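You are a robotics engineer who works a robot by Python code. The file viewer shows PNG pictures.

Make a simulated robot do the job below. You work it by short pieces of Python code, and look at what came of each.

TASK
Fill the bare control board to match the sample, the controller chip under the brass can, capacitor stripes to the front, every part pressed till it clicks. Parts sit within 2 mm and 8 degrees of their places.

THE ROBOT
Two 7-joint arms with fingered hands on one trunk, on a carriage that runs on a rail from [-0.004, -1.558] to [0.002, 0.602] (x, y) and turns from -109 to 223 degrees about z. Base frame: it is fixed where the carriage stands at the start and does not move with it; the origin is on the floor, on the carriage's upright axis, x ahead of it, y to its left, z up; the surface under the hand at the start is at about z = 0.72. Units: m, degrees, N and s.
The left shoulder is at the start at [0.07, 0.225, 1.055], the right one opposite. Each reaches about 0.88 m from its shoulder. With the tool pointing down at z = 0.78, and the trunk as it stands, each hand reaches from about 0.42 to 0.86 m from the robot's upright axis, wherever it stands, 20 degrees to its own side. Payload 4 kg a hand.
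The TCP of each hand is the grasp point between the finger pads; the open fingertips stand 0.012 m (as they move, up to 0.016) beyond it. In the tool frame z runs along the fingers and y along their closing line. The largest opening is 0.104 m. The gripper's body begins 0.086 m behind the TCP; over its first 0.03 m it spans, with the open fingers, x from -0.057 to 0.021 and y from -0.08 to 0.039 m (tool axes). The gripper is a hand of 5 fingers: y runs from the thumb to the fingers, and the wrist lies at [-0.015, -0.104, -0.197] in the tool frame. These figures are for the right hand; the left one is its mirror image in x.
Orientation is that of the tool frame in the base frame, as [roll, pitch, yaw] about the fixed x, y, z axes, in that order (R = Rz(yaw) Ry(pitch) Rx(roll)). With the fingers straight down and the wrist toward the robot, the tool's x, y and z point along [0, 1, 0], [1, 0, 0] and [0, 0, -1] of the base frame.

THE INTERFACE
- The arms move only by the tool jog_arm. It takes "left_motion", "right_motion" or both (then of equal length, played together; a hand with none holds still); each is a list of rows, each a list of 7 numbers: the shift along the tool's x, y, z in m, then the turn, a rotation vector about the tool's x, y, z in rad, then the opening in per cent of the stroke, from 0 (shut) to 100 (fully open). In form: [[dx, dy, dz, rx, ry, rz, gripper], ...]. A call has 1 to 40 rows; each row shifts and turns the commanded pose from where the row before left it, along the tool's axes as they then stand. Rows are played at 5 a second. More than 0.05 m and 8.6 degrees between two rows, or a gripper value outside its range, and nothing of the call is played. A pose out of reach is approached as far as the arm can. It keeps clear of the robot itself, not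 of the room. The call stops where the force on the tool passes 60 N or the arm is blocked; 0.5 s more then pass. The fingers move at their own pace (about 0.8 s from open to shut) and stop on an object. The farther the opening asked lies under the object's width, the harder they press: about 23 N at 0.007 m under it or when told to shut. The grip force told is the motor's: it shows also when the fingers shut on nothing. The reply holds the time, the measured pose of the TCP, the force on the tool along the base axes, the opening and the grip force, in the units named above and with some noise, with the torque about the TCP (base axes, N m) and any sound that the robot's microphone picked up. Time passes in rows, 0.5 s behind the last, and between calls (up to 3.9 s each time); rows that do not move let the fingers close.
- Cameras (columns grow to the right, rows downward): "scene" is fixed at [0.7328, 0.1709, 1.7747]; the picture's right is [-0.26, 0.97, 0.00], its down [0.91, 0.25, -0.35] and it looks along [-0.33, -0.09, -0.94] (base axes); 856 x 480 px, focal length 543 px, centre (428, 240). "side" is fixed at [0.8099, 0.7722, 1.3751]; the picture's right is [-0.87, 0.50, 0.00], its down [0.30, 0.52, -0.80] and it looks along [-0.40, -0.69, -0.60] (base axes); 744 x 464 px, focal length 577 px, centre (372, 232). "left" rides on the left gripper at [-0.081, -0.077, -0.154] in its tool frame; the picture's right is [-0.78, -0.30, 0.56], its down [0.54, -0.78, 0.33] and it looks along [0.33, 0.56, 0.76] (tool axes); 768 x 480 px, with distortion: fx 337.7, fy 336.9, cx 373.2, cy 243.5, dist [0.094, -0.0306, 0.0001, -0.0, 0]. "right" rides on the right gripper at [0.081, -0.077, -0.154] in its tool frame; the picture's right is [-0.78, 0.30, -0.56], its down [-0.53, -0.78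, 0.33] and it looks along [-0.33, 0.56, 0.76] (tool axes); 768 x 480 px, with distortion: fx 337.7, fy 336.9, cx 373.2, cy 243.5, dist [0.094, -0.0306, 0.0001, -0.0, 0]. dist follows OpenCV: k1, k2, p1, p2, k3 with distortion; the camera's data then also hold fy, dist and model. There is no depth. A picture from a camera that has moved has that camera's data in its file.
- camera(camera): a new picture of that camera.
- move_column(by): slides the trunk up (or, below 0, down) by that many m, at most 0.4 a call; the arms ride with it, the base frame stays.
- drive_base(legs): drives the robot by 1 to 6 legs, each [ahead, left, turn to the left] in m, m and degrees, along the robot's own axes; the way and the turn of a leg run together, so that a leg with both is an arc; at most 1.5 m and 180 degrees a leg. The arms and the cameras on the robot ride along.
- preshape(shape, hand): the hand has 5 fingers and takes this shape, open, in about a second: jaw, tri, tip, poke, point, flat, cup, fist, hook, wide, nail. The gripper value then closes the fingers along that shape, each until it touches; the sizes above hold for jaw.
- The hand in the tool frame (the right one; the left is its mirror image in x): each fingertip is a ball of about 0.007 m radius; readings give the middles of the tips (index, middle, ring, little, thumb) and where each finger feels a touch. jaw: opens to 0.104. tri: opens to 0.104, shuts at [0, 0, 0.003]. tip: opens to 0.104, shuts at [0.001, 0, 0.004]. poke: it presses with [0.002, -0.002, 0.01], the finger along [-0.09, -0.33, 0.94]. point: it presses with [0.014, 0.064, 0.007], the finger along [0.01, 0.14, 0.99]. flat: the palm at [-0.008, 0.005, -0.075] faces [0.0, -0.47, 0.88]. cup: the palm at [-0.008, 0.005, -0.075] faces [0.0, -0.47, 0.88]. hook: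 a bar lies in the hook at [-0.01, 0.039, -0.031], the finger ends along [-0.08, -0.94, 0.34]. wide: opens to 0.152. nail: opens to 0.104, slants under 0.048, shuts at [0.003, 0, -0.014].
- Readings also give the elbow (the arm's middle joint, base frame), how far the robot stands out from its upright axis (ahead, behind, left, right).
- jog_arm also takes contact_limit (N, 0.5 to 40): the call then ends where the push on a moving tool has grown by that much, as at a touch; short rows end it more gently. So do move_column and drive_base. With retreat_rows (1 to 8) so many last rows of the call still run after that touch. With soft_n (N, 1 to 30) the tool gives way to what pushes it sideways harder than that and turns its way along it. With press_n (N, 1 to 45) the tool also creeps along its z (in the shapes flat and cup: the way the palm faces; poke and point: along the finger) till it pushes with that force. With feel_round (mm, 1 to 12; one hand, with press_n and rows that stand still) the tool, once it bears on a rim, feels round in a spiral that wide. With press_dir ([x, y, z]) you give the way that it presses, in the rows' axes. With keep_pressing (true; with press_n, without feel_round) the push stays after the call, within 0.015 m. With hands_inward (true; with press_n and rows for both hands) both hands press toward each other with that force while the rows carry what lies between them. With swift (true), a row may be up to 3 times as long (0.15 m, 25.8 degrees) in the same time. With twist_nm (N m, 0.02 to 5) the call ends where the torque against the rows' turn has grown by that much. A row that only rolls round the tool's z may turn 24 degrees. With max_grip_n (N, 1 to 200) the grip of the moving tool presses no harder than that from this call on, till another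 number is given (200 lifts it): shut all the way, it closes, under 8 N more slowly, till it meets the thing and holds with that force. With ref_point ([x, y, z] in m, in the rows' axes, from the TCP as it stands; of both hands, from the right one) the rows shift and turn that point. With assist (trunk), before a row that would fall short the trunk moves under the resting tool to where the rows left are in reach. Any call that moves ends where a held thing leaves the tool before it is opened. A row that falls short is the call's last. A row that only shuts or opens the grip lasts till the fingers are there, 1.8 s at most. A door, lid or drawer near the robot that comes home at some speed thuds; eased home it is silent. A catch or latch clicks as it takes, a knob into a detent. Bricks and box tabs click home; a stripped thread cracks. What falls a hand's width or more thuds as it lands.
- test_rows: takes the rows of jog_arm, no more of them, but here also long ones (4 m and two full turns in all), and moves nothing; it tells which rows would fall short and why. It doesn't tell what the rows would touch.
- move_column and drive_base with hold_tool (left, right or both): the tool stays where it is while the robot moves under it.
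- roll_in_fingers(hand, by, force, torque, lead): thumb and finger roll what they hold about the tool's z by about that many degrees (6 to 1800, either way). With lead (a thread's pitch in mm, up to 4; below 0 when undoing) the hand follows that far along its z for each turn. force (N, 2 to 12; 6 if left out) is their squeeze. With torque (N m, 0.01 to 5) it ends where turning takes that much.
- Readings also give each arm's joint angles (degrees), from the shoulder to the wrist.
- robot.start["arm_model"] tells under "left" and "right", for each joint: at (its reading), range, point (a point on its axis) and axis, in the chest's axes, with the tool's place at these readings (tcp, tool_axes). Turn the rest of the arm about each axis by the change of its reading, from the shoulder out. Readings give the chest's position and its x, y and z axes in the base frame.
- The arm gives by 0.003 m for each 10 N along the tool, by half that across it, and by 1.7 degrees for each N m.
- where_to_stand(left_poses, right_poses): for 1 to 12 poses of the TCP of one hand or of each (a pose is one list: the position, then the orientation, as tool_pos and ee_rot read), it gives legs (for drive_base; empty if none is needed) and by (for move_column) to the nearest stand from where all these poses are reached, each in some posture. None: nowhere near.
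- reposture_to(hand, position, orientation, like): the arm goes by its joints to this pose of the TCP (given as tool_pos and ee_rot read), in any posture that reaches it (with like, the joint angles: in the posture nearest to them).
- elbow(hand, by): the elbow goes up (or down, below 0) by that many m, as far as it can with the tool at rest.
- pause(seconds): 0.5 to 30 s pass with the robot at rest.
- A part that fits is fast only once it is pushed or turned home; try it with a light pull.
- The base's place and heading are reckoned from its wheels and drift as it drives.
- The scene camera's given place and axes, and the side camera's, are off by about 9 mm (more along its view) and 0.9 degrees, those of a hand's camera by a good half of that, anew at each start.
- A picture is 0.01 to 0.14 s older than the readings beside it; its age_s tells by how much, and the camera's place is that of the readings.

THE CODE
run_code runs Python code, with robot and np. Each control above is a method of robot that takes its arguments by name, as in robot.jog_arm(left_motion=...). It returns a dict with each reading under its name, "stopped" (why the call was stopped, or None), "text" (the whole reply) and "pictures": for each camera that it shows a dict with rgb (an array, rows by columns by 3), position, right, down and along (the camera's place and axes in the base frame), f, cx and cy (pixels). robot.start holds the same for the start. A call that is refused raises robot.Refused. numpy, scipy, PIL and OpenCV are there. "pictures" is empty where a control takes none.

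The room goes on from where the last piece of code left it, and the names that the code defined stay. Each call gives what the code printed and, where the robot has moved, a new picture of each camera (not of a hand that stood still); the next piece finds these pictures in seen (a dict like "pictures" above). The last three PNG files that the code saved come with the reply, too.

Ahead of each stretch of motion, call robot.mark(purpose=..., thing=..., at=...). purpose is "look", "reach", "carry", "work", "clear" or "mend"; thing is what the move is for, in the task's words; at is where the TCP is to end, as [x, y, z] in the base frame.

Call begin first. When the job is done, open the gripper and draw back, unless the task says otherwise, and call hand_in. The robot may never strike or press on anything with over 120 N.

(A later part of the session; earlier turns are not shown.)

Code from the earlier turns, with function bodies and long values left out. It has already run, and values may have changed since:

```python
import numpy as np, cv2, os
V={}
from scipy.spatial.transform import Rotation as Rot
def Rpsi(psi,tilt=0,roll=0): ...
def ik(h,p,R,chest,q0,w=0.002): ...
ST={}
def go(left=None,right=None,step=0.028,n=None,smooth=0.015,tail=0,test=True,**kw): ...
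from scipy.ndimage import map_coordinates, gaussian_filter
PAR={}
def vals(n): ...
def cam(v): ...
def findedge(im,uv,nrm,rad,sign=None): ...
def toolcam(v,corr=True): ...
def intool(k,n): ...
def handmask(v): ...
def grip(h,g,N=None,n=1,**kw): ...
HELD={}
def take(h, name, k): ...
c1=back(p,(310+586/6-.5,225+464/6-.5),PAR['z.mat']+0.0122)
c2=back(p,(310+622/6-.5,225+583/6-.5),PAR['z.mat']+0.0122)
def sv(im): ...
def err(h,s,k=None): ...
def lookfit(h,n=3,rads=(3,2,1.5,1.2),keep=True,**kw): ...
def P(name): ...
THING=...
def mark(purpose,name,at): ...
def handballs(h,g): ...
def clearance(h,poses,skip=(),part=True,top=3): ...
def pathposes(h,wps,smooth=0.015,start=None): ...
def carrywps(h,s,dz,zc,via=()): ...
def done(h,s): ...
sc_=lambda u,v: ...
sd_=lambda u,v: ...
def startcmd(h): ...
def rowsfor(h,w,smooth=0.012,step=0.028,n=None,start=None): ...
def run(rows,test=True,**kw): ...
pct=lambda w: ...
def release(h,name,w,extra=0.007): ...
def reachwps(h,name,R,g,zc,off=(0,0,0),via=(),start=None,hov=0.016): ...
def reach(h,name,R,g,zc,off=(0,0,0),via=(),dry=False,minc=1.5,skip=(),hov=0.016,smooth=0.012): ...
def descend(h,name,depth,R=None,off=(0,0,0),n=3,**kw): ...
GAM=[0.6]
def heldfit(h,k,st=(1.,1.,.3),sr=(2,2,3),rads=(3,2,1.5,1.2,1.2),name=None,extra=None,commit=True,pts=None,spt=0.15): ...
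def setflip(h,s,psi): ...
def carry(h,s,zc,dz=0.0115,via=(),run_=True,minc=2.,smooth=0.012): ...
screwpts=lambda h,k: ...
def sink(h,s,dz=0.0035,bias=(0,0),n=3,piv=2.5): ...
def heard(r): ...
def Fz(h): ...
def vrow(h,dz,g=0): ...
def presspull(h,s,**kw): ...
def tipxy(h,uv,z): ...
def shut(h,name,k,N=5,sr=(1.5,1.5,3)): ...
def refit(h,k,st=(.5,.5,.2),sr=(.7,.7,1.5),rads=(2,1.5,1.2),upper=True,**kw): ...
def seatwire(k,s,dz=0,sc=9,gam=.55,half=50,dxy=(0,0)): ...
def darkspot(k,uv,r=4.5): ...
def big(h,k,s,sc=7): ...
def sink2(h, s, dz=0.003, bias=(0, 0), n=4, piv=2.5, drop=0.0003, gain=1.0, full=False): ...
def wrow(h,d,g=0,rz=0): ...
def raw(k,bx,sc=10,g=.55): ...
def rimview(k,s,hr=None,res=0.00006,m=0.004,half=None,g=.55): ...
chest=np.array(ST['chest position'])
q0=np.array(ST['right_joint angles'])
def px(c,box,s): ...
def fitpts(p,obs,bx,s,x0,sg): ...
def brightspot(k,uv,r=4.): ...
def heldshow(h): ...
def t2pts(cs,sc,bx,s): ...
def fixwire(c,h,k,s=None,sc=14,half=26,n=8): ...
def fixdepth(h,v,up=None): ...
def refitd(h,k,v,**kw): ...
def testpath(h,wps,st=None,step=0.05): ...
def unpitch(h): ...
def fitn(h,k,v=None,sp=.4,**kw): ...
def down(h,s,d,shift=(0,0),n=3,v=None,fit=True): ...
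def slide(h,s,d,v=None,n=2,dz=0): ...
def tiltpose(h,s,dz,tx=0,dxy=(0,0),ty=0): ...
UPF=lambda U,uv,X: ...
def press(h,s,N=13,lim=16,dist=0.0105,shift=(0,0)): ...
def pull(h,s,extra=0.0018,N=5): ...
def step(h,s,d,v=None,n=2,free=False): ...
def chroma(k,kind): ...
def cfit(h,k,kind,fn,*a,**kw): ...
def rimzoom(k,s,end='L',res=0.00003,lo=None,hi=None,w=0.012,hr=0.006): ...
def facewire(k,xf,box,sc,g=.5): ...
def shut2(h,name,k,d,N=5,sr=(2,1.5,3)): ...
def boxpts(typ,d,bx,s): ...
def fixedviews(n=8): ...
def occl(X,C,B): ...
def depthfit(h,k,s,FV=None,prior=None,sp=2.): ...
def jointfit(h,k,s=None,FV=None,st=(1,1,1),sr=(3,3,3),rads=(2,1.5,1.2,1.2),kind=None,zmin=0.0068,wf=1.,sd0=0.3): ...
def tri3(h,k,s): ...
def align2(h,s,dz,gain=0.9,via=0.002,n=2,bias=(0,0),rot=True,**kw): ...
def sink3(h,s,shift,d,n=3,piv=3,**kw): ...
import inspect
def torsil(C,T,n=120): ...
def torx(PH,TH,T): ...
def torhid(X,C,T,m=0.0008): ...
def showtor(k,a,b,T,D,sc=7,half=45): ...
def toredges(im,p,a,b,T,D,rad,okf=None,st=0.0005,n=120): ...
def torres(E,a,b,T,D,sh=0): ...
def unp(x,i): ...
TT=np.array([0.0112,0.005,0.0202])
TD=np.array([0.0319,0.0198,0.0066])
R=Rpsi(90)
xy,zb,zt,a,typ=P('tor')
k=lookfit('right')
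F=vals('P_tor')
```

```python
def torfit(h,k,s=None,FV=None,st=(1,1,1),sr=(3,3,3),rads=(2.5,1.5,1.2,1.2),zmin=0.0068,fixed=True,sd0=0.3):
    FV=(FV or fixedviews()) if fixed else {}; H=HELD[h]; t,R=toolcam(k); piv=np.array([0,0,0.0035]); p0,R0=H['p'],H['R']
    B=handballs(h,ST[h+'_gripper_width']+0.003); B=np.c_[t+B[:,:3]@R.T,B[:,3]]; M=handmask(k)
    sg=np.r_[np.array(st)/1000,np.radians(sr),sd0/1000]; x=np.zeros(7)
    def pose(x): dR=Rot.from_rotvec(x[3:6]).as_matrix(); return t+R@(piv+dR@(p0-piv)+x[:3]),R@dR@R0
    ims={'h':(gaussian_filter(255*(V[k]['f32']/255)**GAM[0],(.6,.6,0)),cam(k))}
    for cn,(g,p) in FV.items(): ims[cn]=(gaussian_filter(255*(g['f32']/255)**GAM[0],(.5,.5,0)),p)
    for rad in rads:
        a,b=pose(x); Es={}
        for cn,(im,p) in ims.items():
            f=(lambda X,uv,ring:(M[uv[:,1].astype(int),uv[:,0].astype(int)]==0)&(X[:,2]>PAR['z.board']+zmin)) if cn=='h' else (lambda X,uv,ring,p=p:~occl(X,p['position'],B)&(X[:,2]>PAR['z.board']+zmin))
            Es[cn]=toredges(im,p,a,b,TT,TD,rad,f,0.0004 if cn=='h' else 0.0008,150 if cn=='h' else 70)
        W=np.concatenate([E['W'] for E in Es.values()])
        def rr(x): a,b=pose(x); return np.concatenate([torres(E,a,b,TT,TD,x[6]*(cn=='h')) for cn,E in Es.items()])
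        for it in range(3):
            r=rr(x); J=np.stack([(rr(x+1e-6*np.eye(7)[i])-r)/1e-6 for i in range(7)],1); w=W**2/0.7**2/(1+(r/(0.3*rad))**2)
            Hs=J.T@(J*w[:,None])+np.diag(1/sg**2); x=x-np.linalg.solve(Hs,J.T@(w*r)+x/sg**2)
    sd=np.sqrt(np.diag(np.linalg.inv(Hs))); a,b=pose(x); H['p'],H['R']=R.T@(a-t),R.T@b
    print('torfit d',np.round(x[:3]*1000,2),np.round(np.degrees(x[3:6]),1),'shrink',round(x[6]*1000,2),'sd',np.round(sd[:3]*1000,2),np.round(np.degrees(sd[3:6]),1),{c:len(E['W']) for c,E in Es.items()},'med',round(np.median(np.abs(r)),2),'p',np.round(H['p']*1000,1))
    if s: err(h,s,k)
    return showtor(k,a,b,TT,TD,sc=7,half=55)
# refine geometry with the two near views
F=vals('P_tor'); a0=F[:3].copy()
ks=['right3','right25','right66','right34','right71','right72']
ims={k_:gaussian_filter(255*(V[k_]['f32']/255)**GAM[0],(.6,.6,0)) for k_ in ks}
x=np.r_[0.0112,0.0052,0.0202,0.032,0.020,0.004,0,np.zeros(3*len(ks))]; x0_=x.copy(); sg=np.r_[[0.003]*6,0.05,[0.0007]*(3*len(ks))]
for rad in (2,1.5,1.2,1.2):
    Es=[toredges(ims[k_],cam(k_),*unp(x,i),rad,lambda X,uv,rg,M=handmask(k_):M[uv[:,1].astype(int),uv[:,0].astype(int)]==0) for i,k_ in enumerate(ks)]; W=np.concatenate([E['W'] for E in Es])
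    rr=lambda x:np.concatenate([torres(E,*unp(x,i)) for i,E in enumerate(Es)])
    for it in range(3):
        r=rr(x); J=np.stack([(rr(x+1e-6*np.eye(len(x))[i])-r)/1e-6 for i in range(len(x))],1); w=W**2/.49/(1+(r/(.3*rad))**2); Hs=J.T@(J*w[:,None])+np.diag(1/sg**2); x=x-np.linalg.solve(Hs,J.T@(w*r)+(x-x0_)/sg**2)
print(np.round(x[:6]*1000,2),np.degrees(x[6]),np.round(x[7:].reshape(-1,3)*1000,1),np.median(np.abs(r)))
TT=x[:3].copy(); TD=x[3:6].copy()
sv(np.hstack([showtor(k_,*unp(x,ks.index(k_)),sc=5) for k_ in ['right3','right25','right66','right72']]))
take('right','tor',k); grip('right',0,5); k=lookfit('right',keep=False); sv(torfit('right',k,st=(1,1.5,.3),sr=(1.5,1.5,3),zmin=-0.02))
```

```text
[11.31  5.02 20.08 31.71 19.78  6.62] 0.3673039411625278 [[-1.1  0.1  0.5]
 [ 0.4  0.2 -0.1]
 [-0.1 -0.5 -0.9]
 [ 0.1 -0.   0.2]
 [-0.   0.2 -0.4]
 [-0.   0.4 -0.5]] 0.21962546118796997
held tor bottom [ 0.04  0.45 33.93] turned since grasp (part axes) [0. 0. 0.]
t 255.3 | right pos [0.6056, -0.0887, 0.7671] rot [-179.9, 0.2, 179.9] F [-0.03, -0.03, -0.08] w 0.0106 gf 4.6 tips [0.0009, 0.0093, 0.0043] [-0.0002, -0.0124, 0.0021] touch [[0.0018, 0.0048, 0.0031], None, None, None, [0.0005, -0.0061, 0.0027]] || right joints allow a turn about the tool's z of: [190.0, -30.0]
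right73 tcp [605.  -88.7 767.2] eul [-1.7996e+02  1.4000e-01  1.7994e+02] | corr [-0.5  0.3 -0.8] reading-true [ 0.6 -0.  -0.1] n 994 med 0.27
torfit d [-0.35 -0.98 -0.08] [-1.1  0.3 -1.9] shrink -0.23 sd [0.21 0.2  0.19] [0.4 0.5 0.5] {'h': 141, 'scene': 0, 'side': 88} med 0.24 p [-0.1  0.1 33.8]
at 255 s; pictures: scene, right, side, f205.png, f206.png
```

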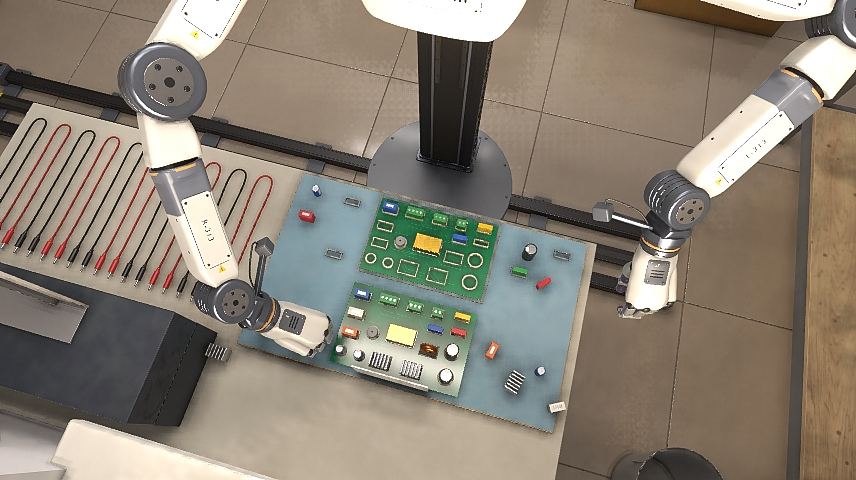

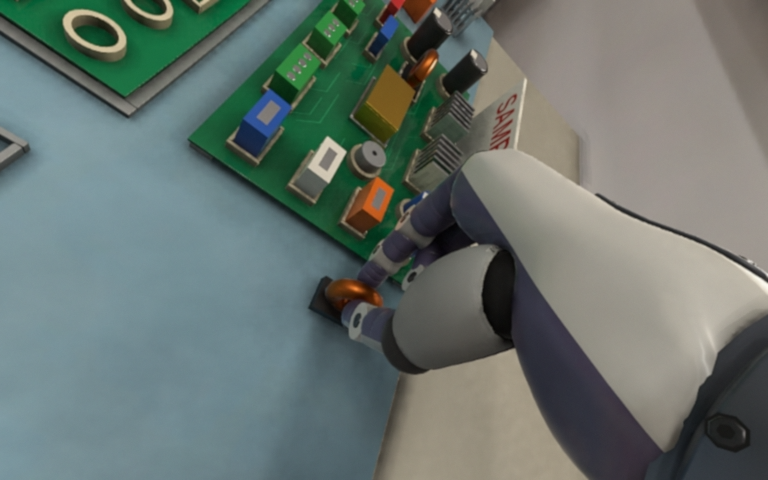

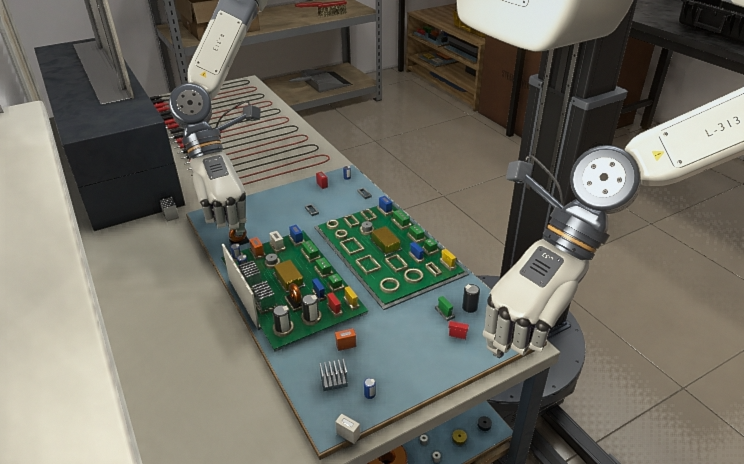

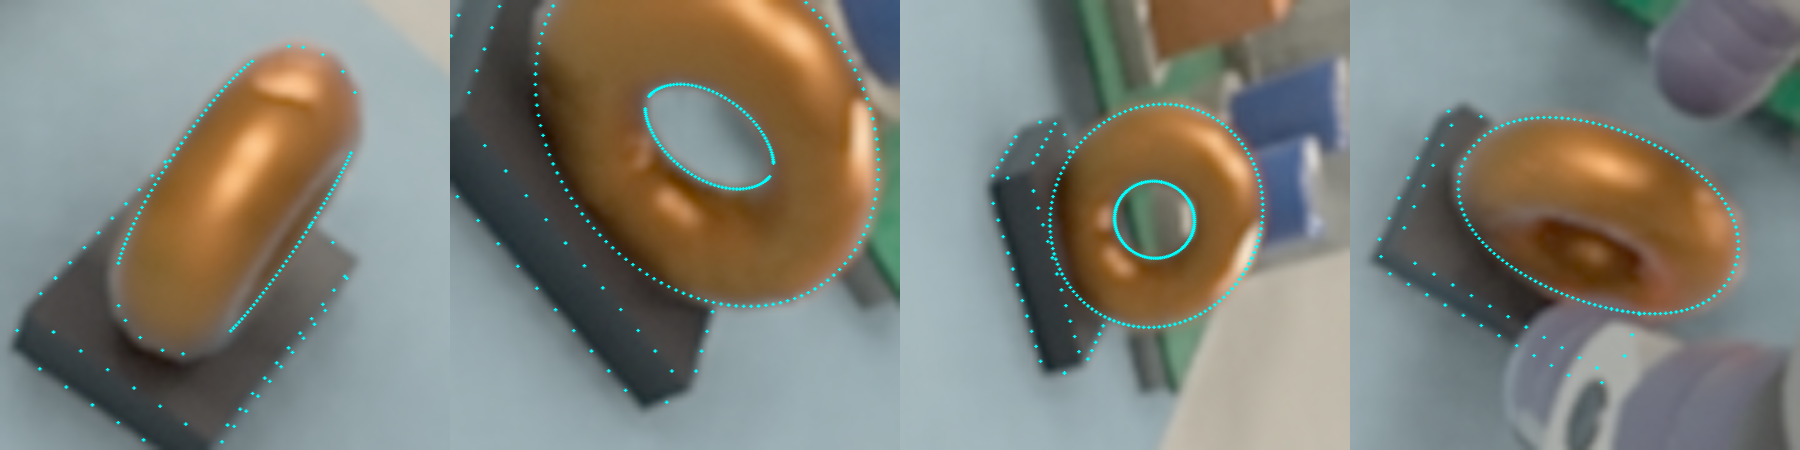

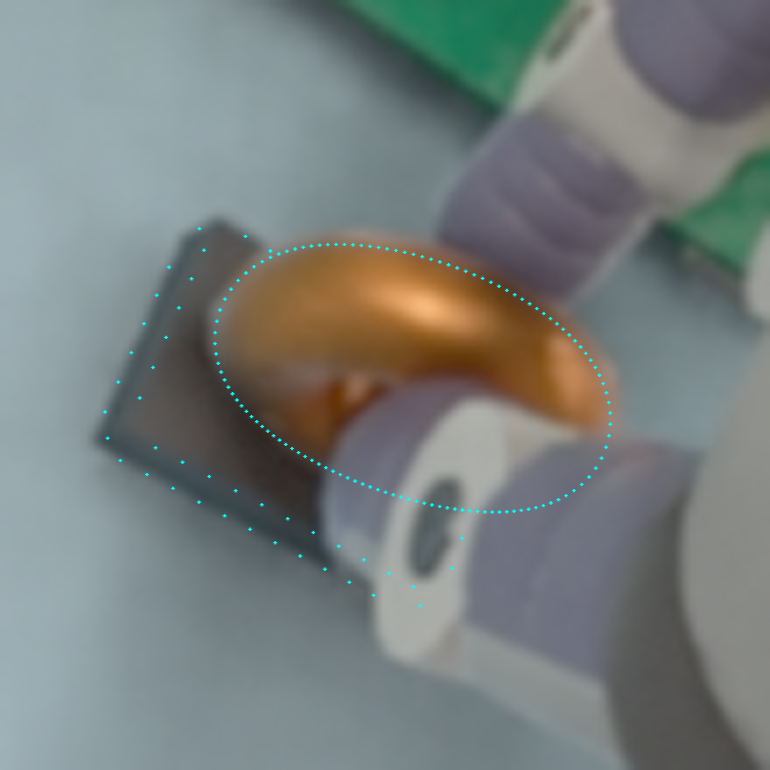

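```python
h='right'; s='tor'
HELD[h]['R']=HELD[h]['R0'].copy() if 'R0' in HELD[h] else HELD[h]['R']; HELD[h]['p']=np.array([0,-0.0003,0.0338])
setflip(h,s,0)
w=carrywps(h,s,0.012,0.822); c=clearance(h,pathposes(h,w,0.015)[2:])
if c>2:
    mark('carry','tor',w[-1][0]); r=go(right=w,smooth=0.015,tail=2)
    if not r['stopped']:
        k=lookfit(h); sv(torfit(h,k,s,st=(1,1,1),sr=(3,3,3),rads=(3,2.5,1.5,1.2,1.2))); sv(tri3(h,k,s))
```

```text
flip 0 psi at socket -0.2
clearance right [(14.6, 'B_can', (47, 29)), (14.7, 'S_white', (9, 33)), (15.1, 'S_orange', (10, 27))]
t 259.9 | right pos [0.3943, 0.1215, 0.7851] rot [179.7, 0.1, 89.8] F [-0.09, -0.32, -0.47] w 0.0074 gf 4.9 tips [0.0009, 0.0093, 0.0043] [0.0011, -0.0111, 0.0027] touch [[0.001, 0.006, 0.0038], None, None, None, [-0.0005, -0.0046, 0.0033]] || right joints allow a turn about the tool's z of: [60.0, -100.0]
right74 tcp [393.6 122.1 785.7] eul [1.7974e+02 1.0000e-01 8.9880e+01] | corr [0.3 0.6 0.6] reading-true [ 0.7 -0.6 -0.6] n 1657 med 0.23
torfit d [ 0.28 -0.59 -0.43] [-0.5  0.1 -1.5] shrink -0.08 sd [0.3  0.21 0.23] [0.5 0.7 0.5] {'h': 134, 'scene': 5, 'side': 79} med 0.23 p [ 0.3 -0.6 33.4]
>> tor: bottom - socket (mm) [ 0.34 -0.22 11.58] rot [ 0.1 -0.8  1.5]
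at 260 s; pictures: scene, right, side, f207.png, f208.png
```

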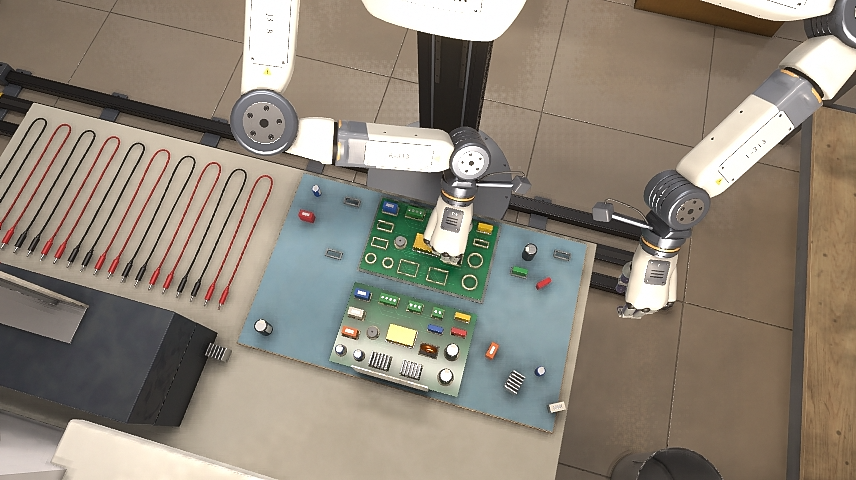

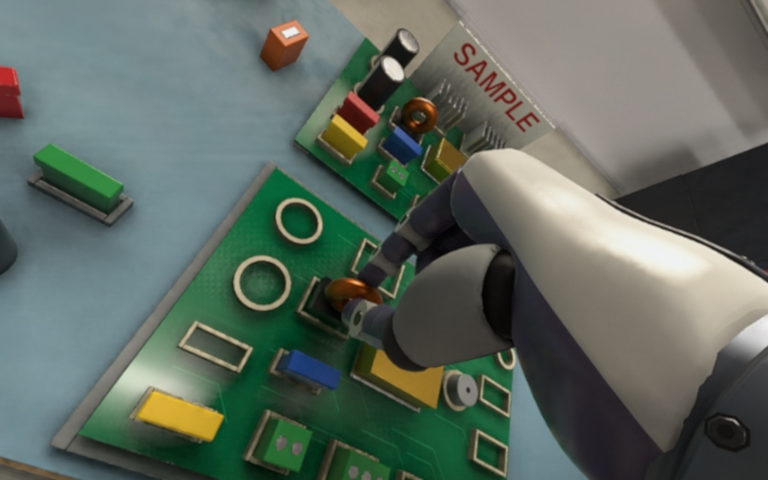

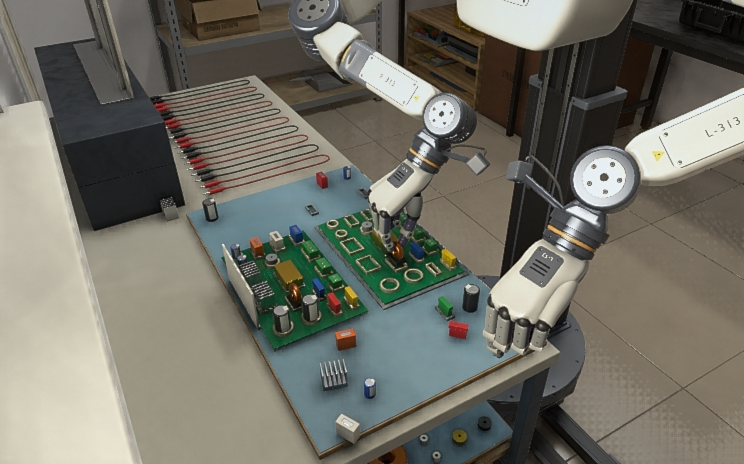

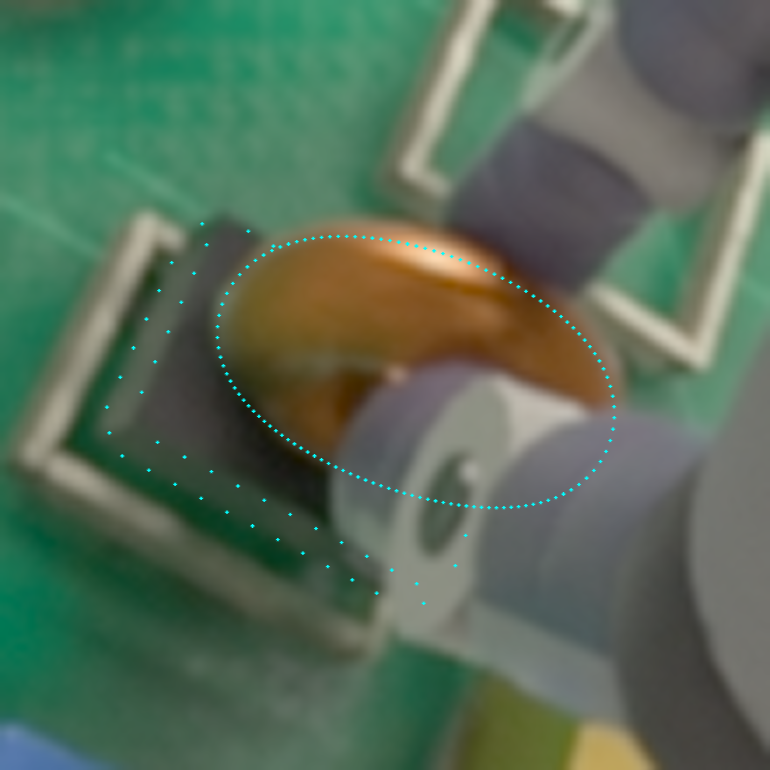

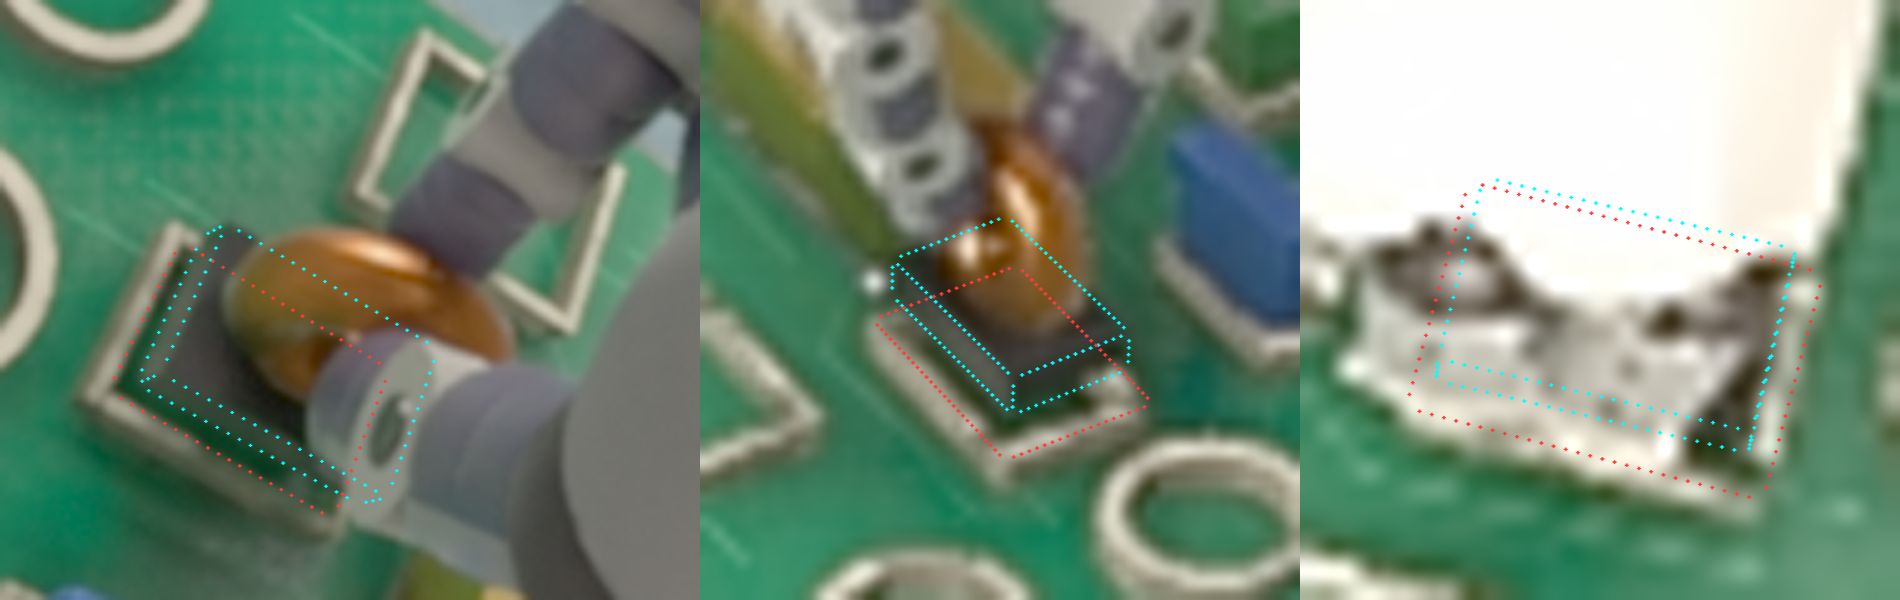

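```python
def cop(k):
    f=(V[k]['f32']/255)**GAM[0]*255; return np.dstack([(f[...,0]-f[...,1])*1.5]*3)
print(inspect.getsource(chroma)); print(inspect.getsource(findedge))
sv(np.hstack([raw('right72',(300,265,395,340),8),raw('right74',(300,265,395,340),8)]))
c1=np.clip(cv2.resize(cop('right72')[265:340,300:395],None,fx=8,fy=8,interpolation=cv2.INTER_CUBIC)*1.5+100,0,255).astype(np.uint8); c2=np.clip(cv2.resize(cop('right74')[265:340,300:395],None,fx=8,fy=8,interpolation=cv2.INTER_CUBIC)*1.5+100,0,255).astype(np.uint8)
sv(np.hstack([c1,c2]))
```

```text
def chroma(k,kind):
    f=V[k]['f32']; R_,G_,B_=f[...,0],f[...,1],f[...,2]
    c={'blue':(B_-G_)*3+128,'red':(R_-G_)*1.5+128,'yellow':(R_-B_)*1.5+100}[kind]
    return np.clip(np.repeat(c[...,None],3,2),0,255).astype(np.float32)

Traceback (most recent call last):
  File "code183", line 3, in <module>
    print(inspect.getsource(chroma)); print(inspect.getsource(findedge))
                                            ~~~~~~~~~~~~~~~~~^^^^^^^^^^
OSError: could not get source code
at 260 s; pictures: none, as the robot has not moved
```

```python
sv(np.hstack([raw('right73',(300,265,395,340),9),raw('right74',(300,265,395,340),9)]))
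print(HELD['right'])
```

```text
{'name': 'tor', 'typ': 'tor', 'p': array([ 0.00030972, -0.00062429,  0.03336823]), 'R': array([[ 0.99962174, -0.02723866, -0.00379982],
       [-0.02727165, -0.99958828, -0.00891762],
       [-0.00355535,  0.00901787, -0.99995302]]), 'R0': array([[ 9.99995886e-01, -1.39811309e-03, -2.50467572e-03],
       [-1.39871361e-03, -9.99998993e-01, -2.38021213e-04],
       [-2.50434042e-03,  2.41523558e-04, -9.99996835e-01]]), 'flip': 0}
at 260 s; pictures: f209.png
```

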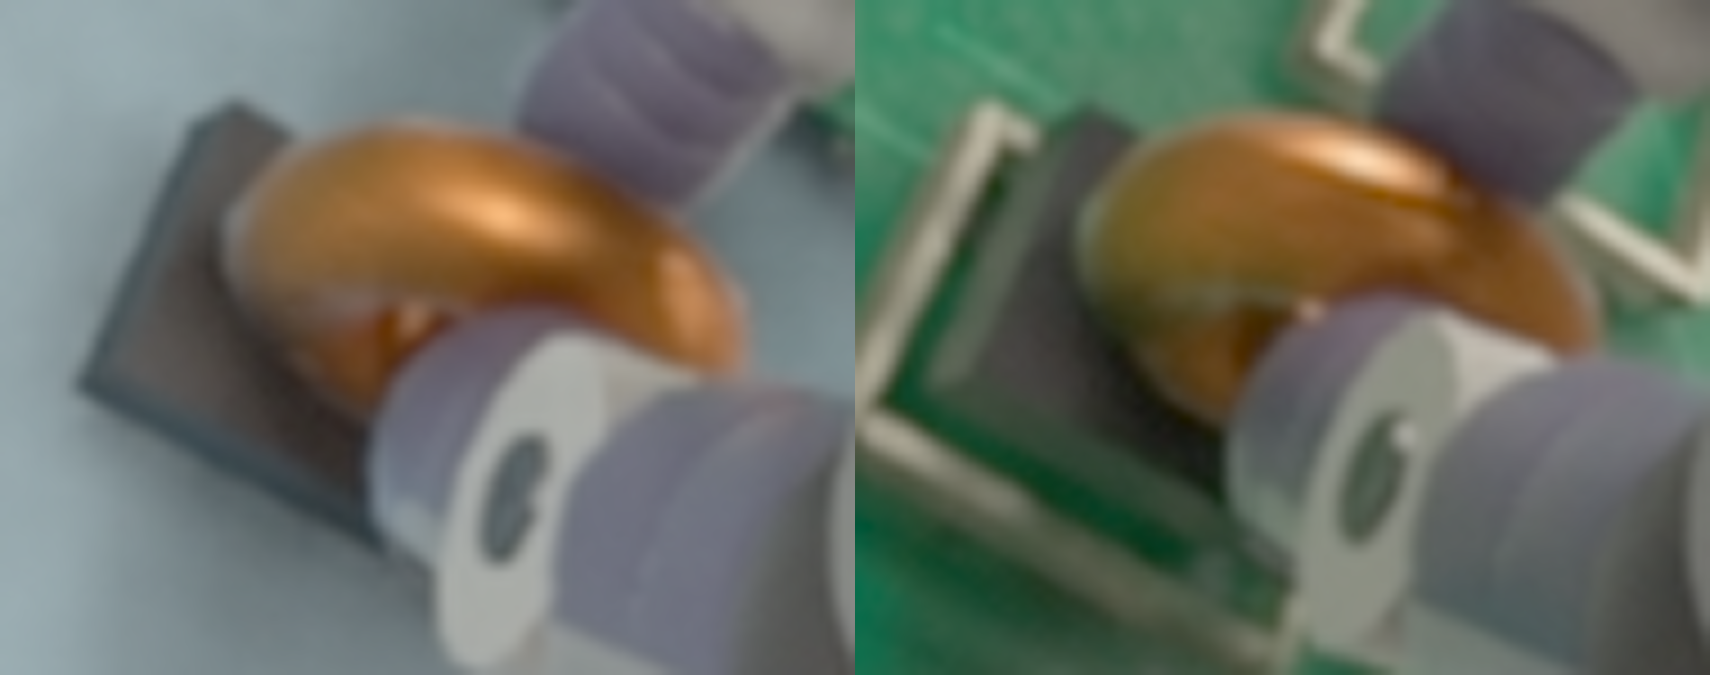

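```python
TT=np.array([0.0111,0.0054,0.0202])
if 'jointfit0' not in globals(): jointfit0=jointfit
def jointfit(h,k,s=None,**kw):
    if HELD[h]['typ']=='tor':
        kw={a:b for a,b in kw.items() if a in('st','sr','rads','zmin','FV')}; o=torfit(h,k,s,**kw); sv(o); return
    return jointfit0(h,k,s,**kw)
torfit(h,k,s,st=(.5,.5,.3),sr=(2,2,2),rads=(2,1.5,1.2,1.2))
k=align2(h,s,0.0073,zmin=0.005)
```

```text
torfit d [-0.1  -0.1   0.06] [-0.2  0.1  0.1] shrink 0.08 sd [0.24 0.2  0.18] [0.5 0.6 0.5] {'h': 132, 'scene': 7, 'side': 78} med 0.26 p [ 0.3 -0.6 33.4]
>> tor: bottom - socket (mm) [ 0.37 -0.25 11.52] rot [ 0.2 -1.   1.4]
t 260.8 | right pos [0.3935, 0.1218, 0.7826] rot [-179.1, 0.4, 88.4] F [0.06, 0.31, -0.28] w 0.0074 gf 4.6 tips [0.0009, 0.0093, 0.0043] [0.0011, -0.0111, 0.0027] touch [[0.0003, 0.0062, 0.0041], None, None, None, [0.0004, -0.0046, 0.0041]] || right joints allow a turn about the tool's z of: [50.0, -100.0]
right75 tcp [393.9 122.5 782.3] eul [-179.25    0.32   88.37] | corr [ 1.   0.3 -1. ] reading-true [-0.4 -0.7  0.3] n 1635 med 0.23
torfit d [-0.22  0.24  0.46] [-0.4  2.6 -1. ] shrink 0.12 sd [0.26 0.21 0.27] [0.5 0.6 0.5] {'h': 118, 'scene': 12, 'side': 77} med 0.29 p [ 1.4 -0.2 33.9]
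>> tor: bottom - socket (mm) [0.61 1.14 7.7 ] rot [ 2.6 -0.5  0.9]
at 261 s; pictures: scene, right, side, f210.png, f211.png
```

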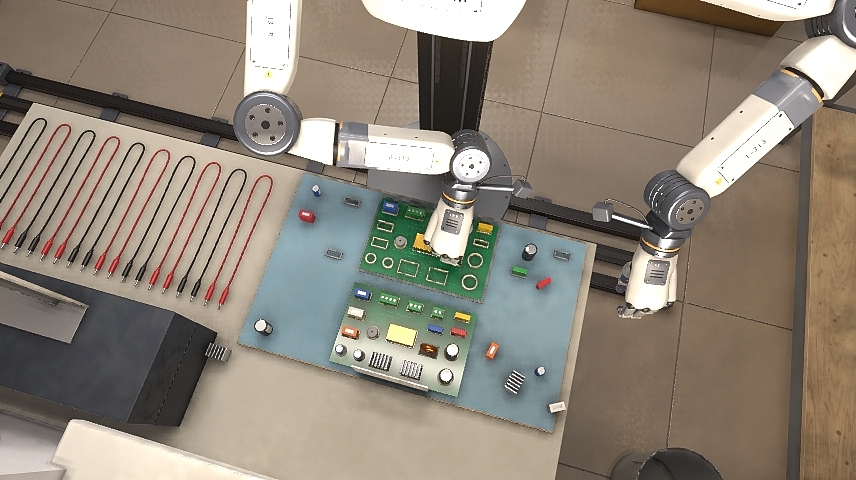

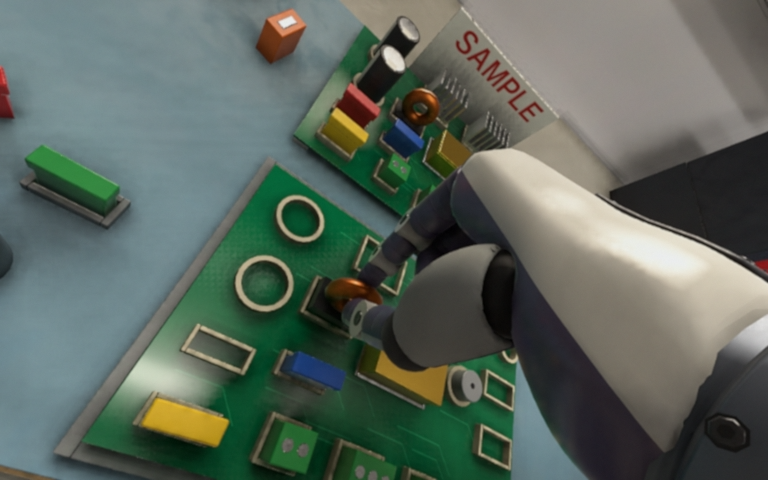

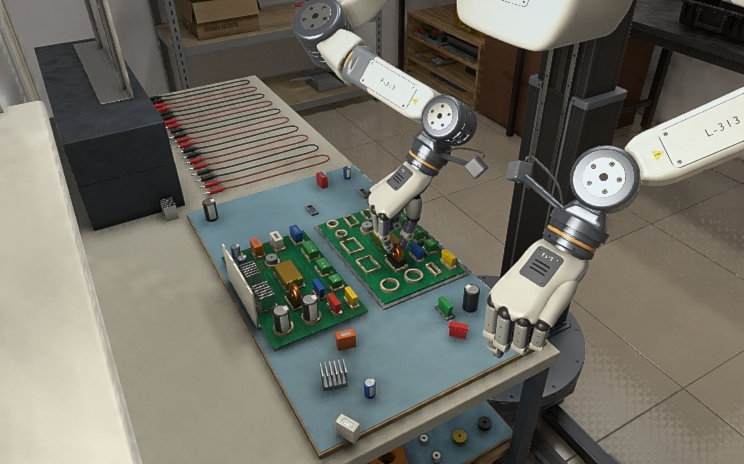

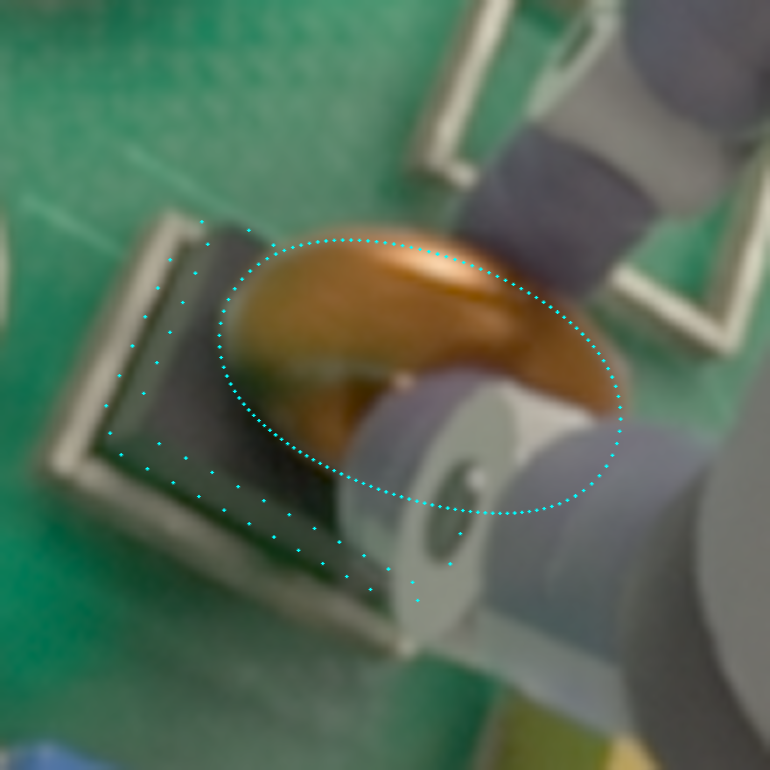

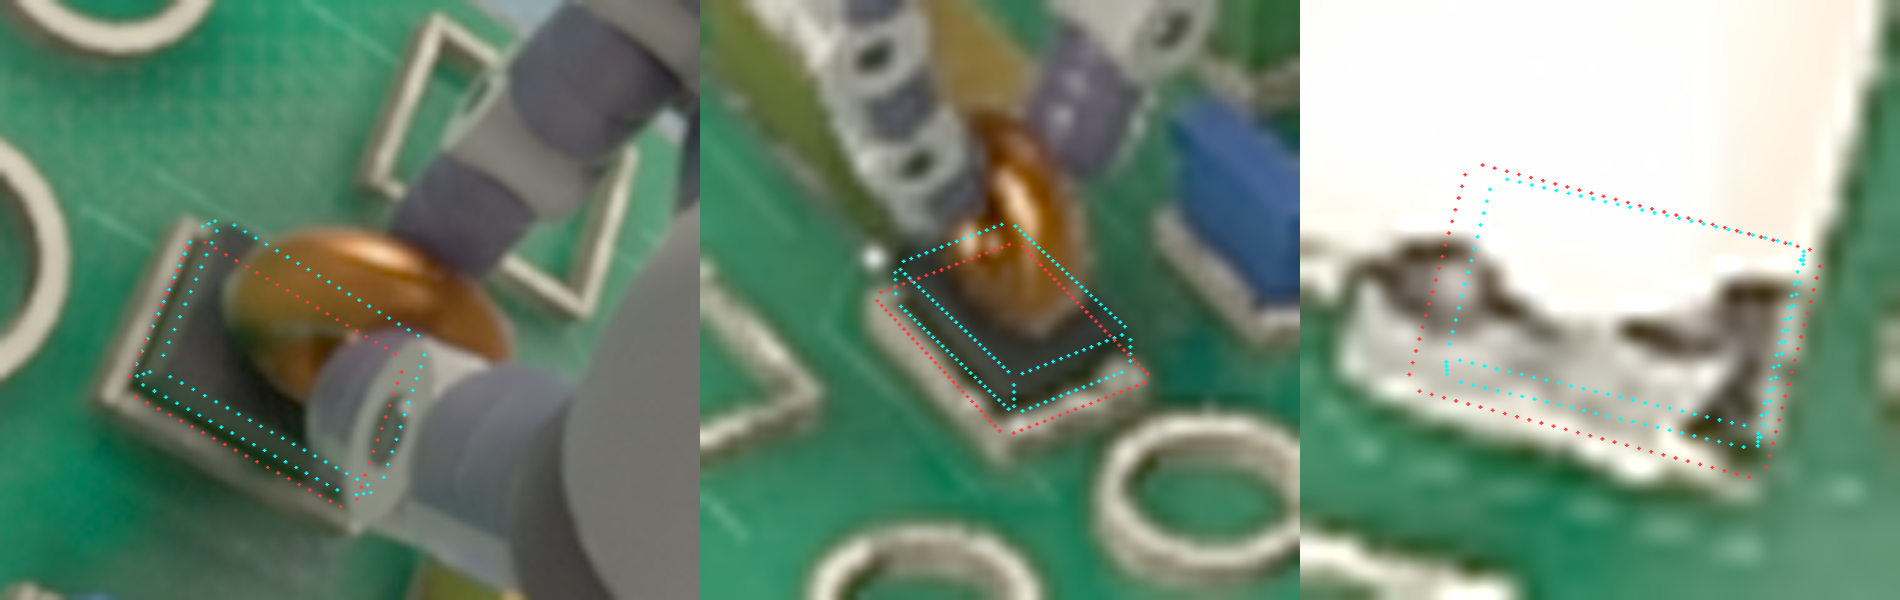

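```python
H=HELD[h]
H['p']=np.array([0.0002,-0.0004,0.0335]); H['R']=Rot.from_rotvec(np.radians([-0.6,0.2,-1.4])).as_matrix()@H['R0']
err(h,s,k)
sv(np.hstack([raw('right74',(300,265,395,340),9),raw('right75',(300,265,395,340),9)]))
t,R=toolcam(k); sv(showtor(k,t+R@H['p'],R@H['R'],TT,TD,sc=9,half=48)); sv(tri3(h,k,s))
```

```text
>> tor: bottom - socket (mm) [ 0.34 -0.05  8.07] rot [ 0.   0.1 -0.1]
at 261 s; pictures: f212.png, f213.png, f214.png
```

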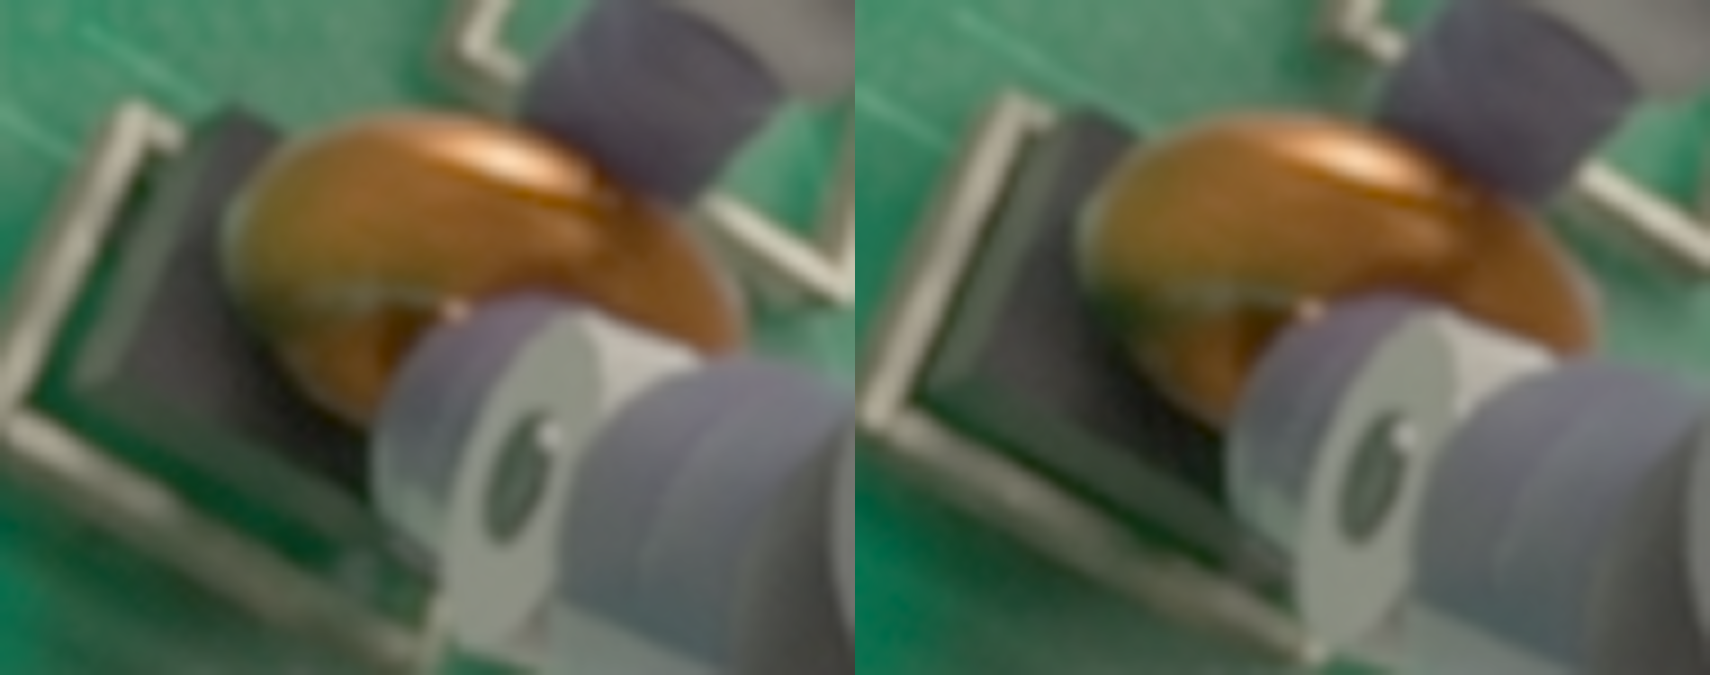

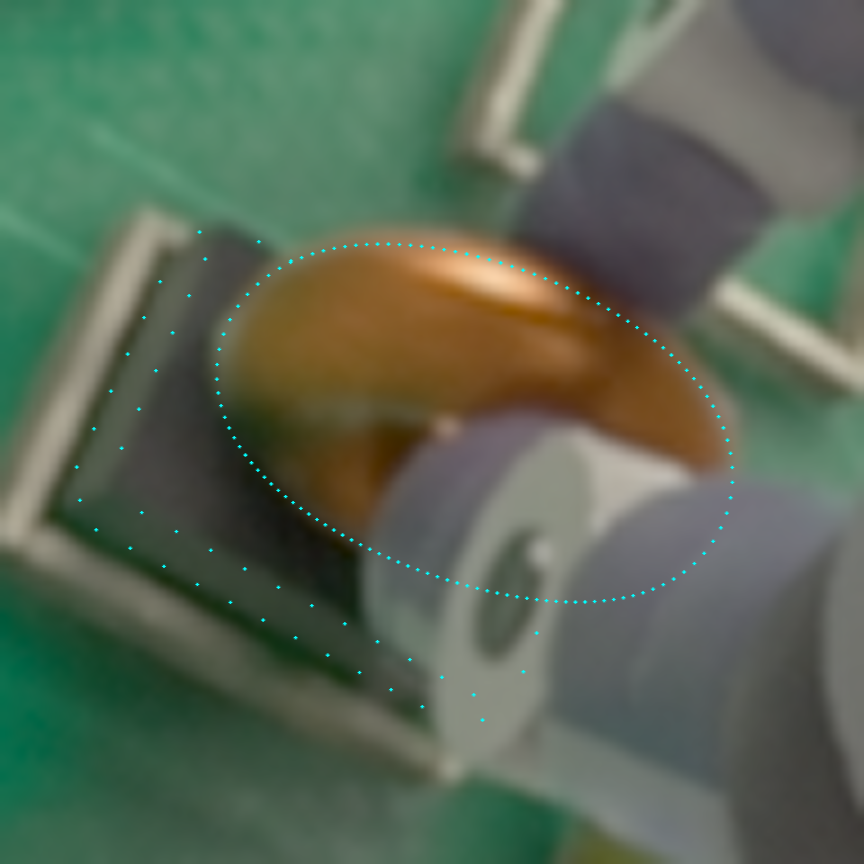

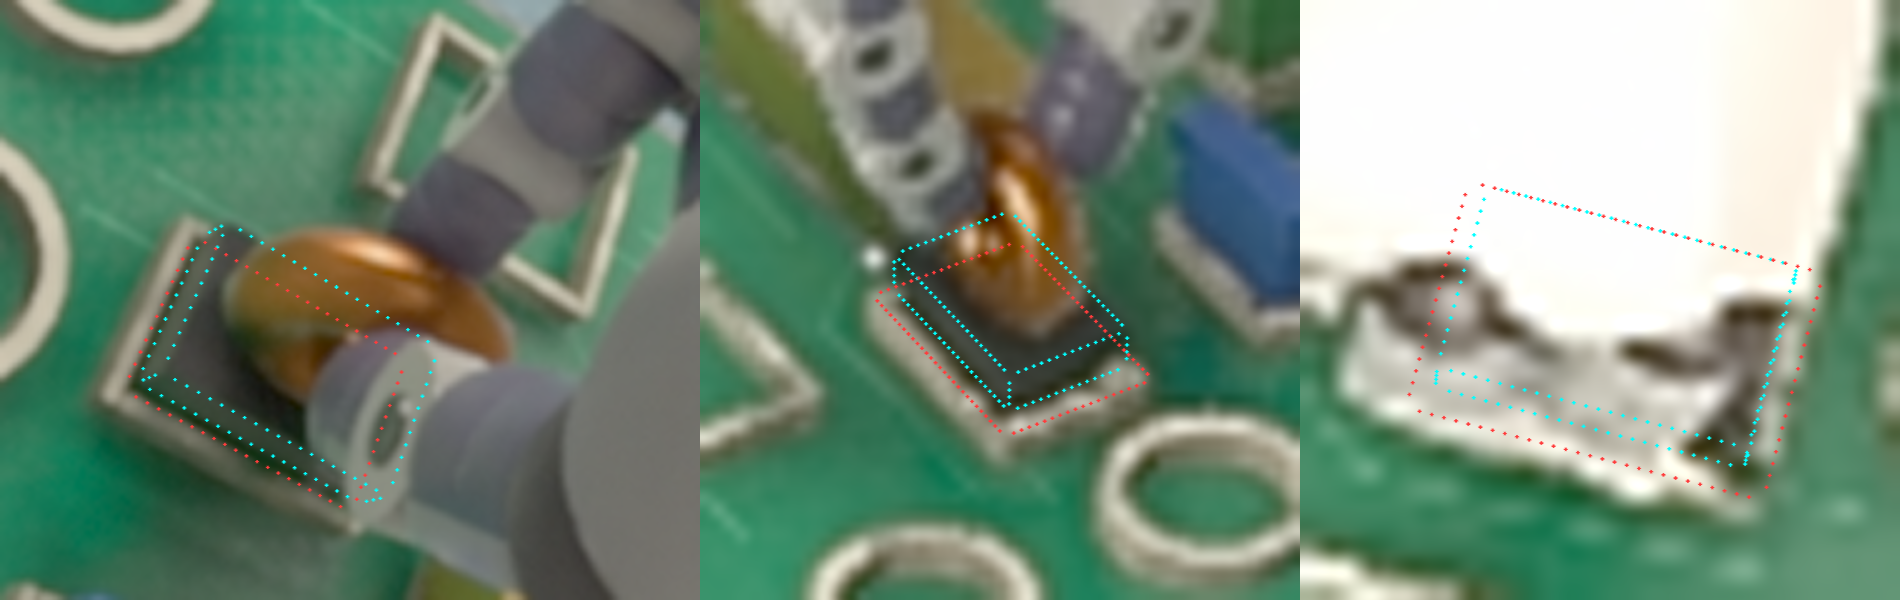

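```python
k=sink3(h,s,(-0.35,0),4.4,zmin=0.0075,sr=(1,1.5,1))
```

```text
t 262.3 | right pos [0.3927, 0.1228, 0.7774] rot [-179.1, 0.4, 88.5] F [0.2, -0.45, -0.44] w 0.0074 gf 4.8 tips [0.0009, 0.0093, 0.0043] [0.0011, -0.0111, 0.0027] touch [[0.0009, 0.0061, 0.0043], None, None, None, [0.0006, -0.0038, 0.0032]] || right joints allow a turn about the tool's z of: [50.0, -100.0]
right76 tcp [393.2 123.2 777.3] eul [-179.27    0.29   88.41] | corr [-0.8  0.4  1.1] reading-true [-0.5 -0.4  0.1] n 1593 med 0.23
torfit d [0.36 0.52 0.15] [-0.7  1.7  0.5] shrink 0.17 sd [0.27 0.2  0.28] [0.6 0.9 0.6] {'h': 90, 'scene': 8, 'side': 60} med 0.41 p [ 1.5  0.5 33.6]
>> tor: bottom - socket (mm) [0.55 1.92 2.97] rot [ 1.8 -0.6 -0.6]
at 262 s; pictures: scene, right, side, f215.png, f216.png
```

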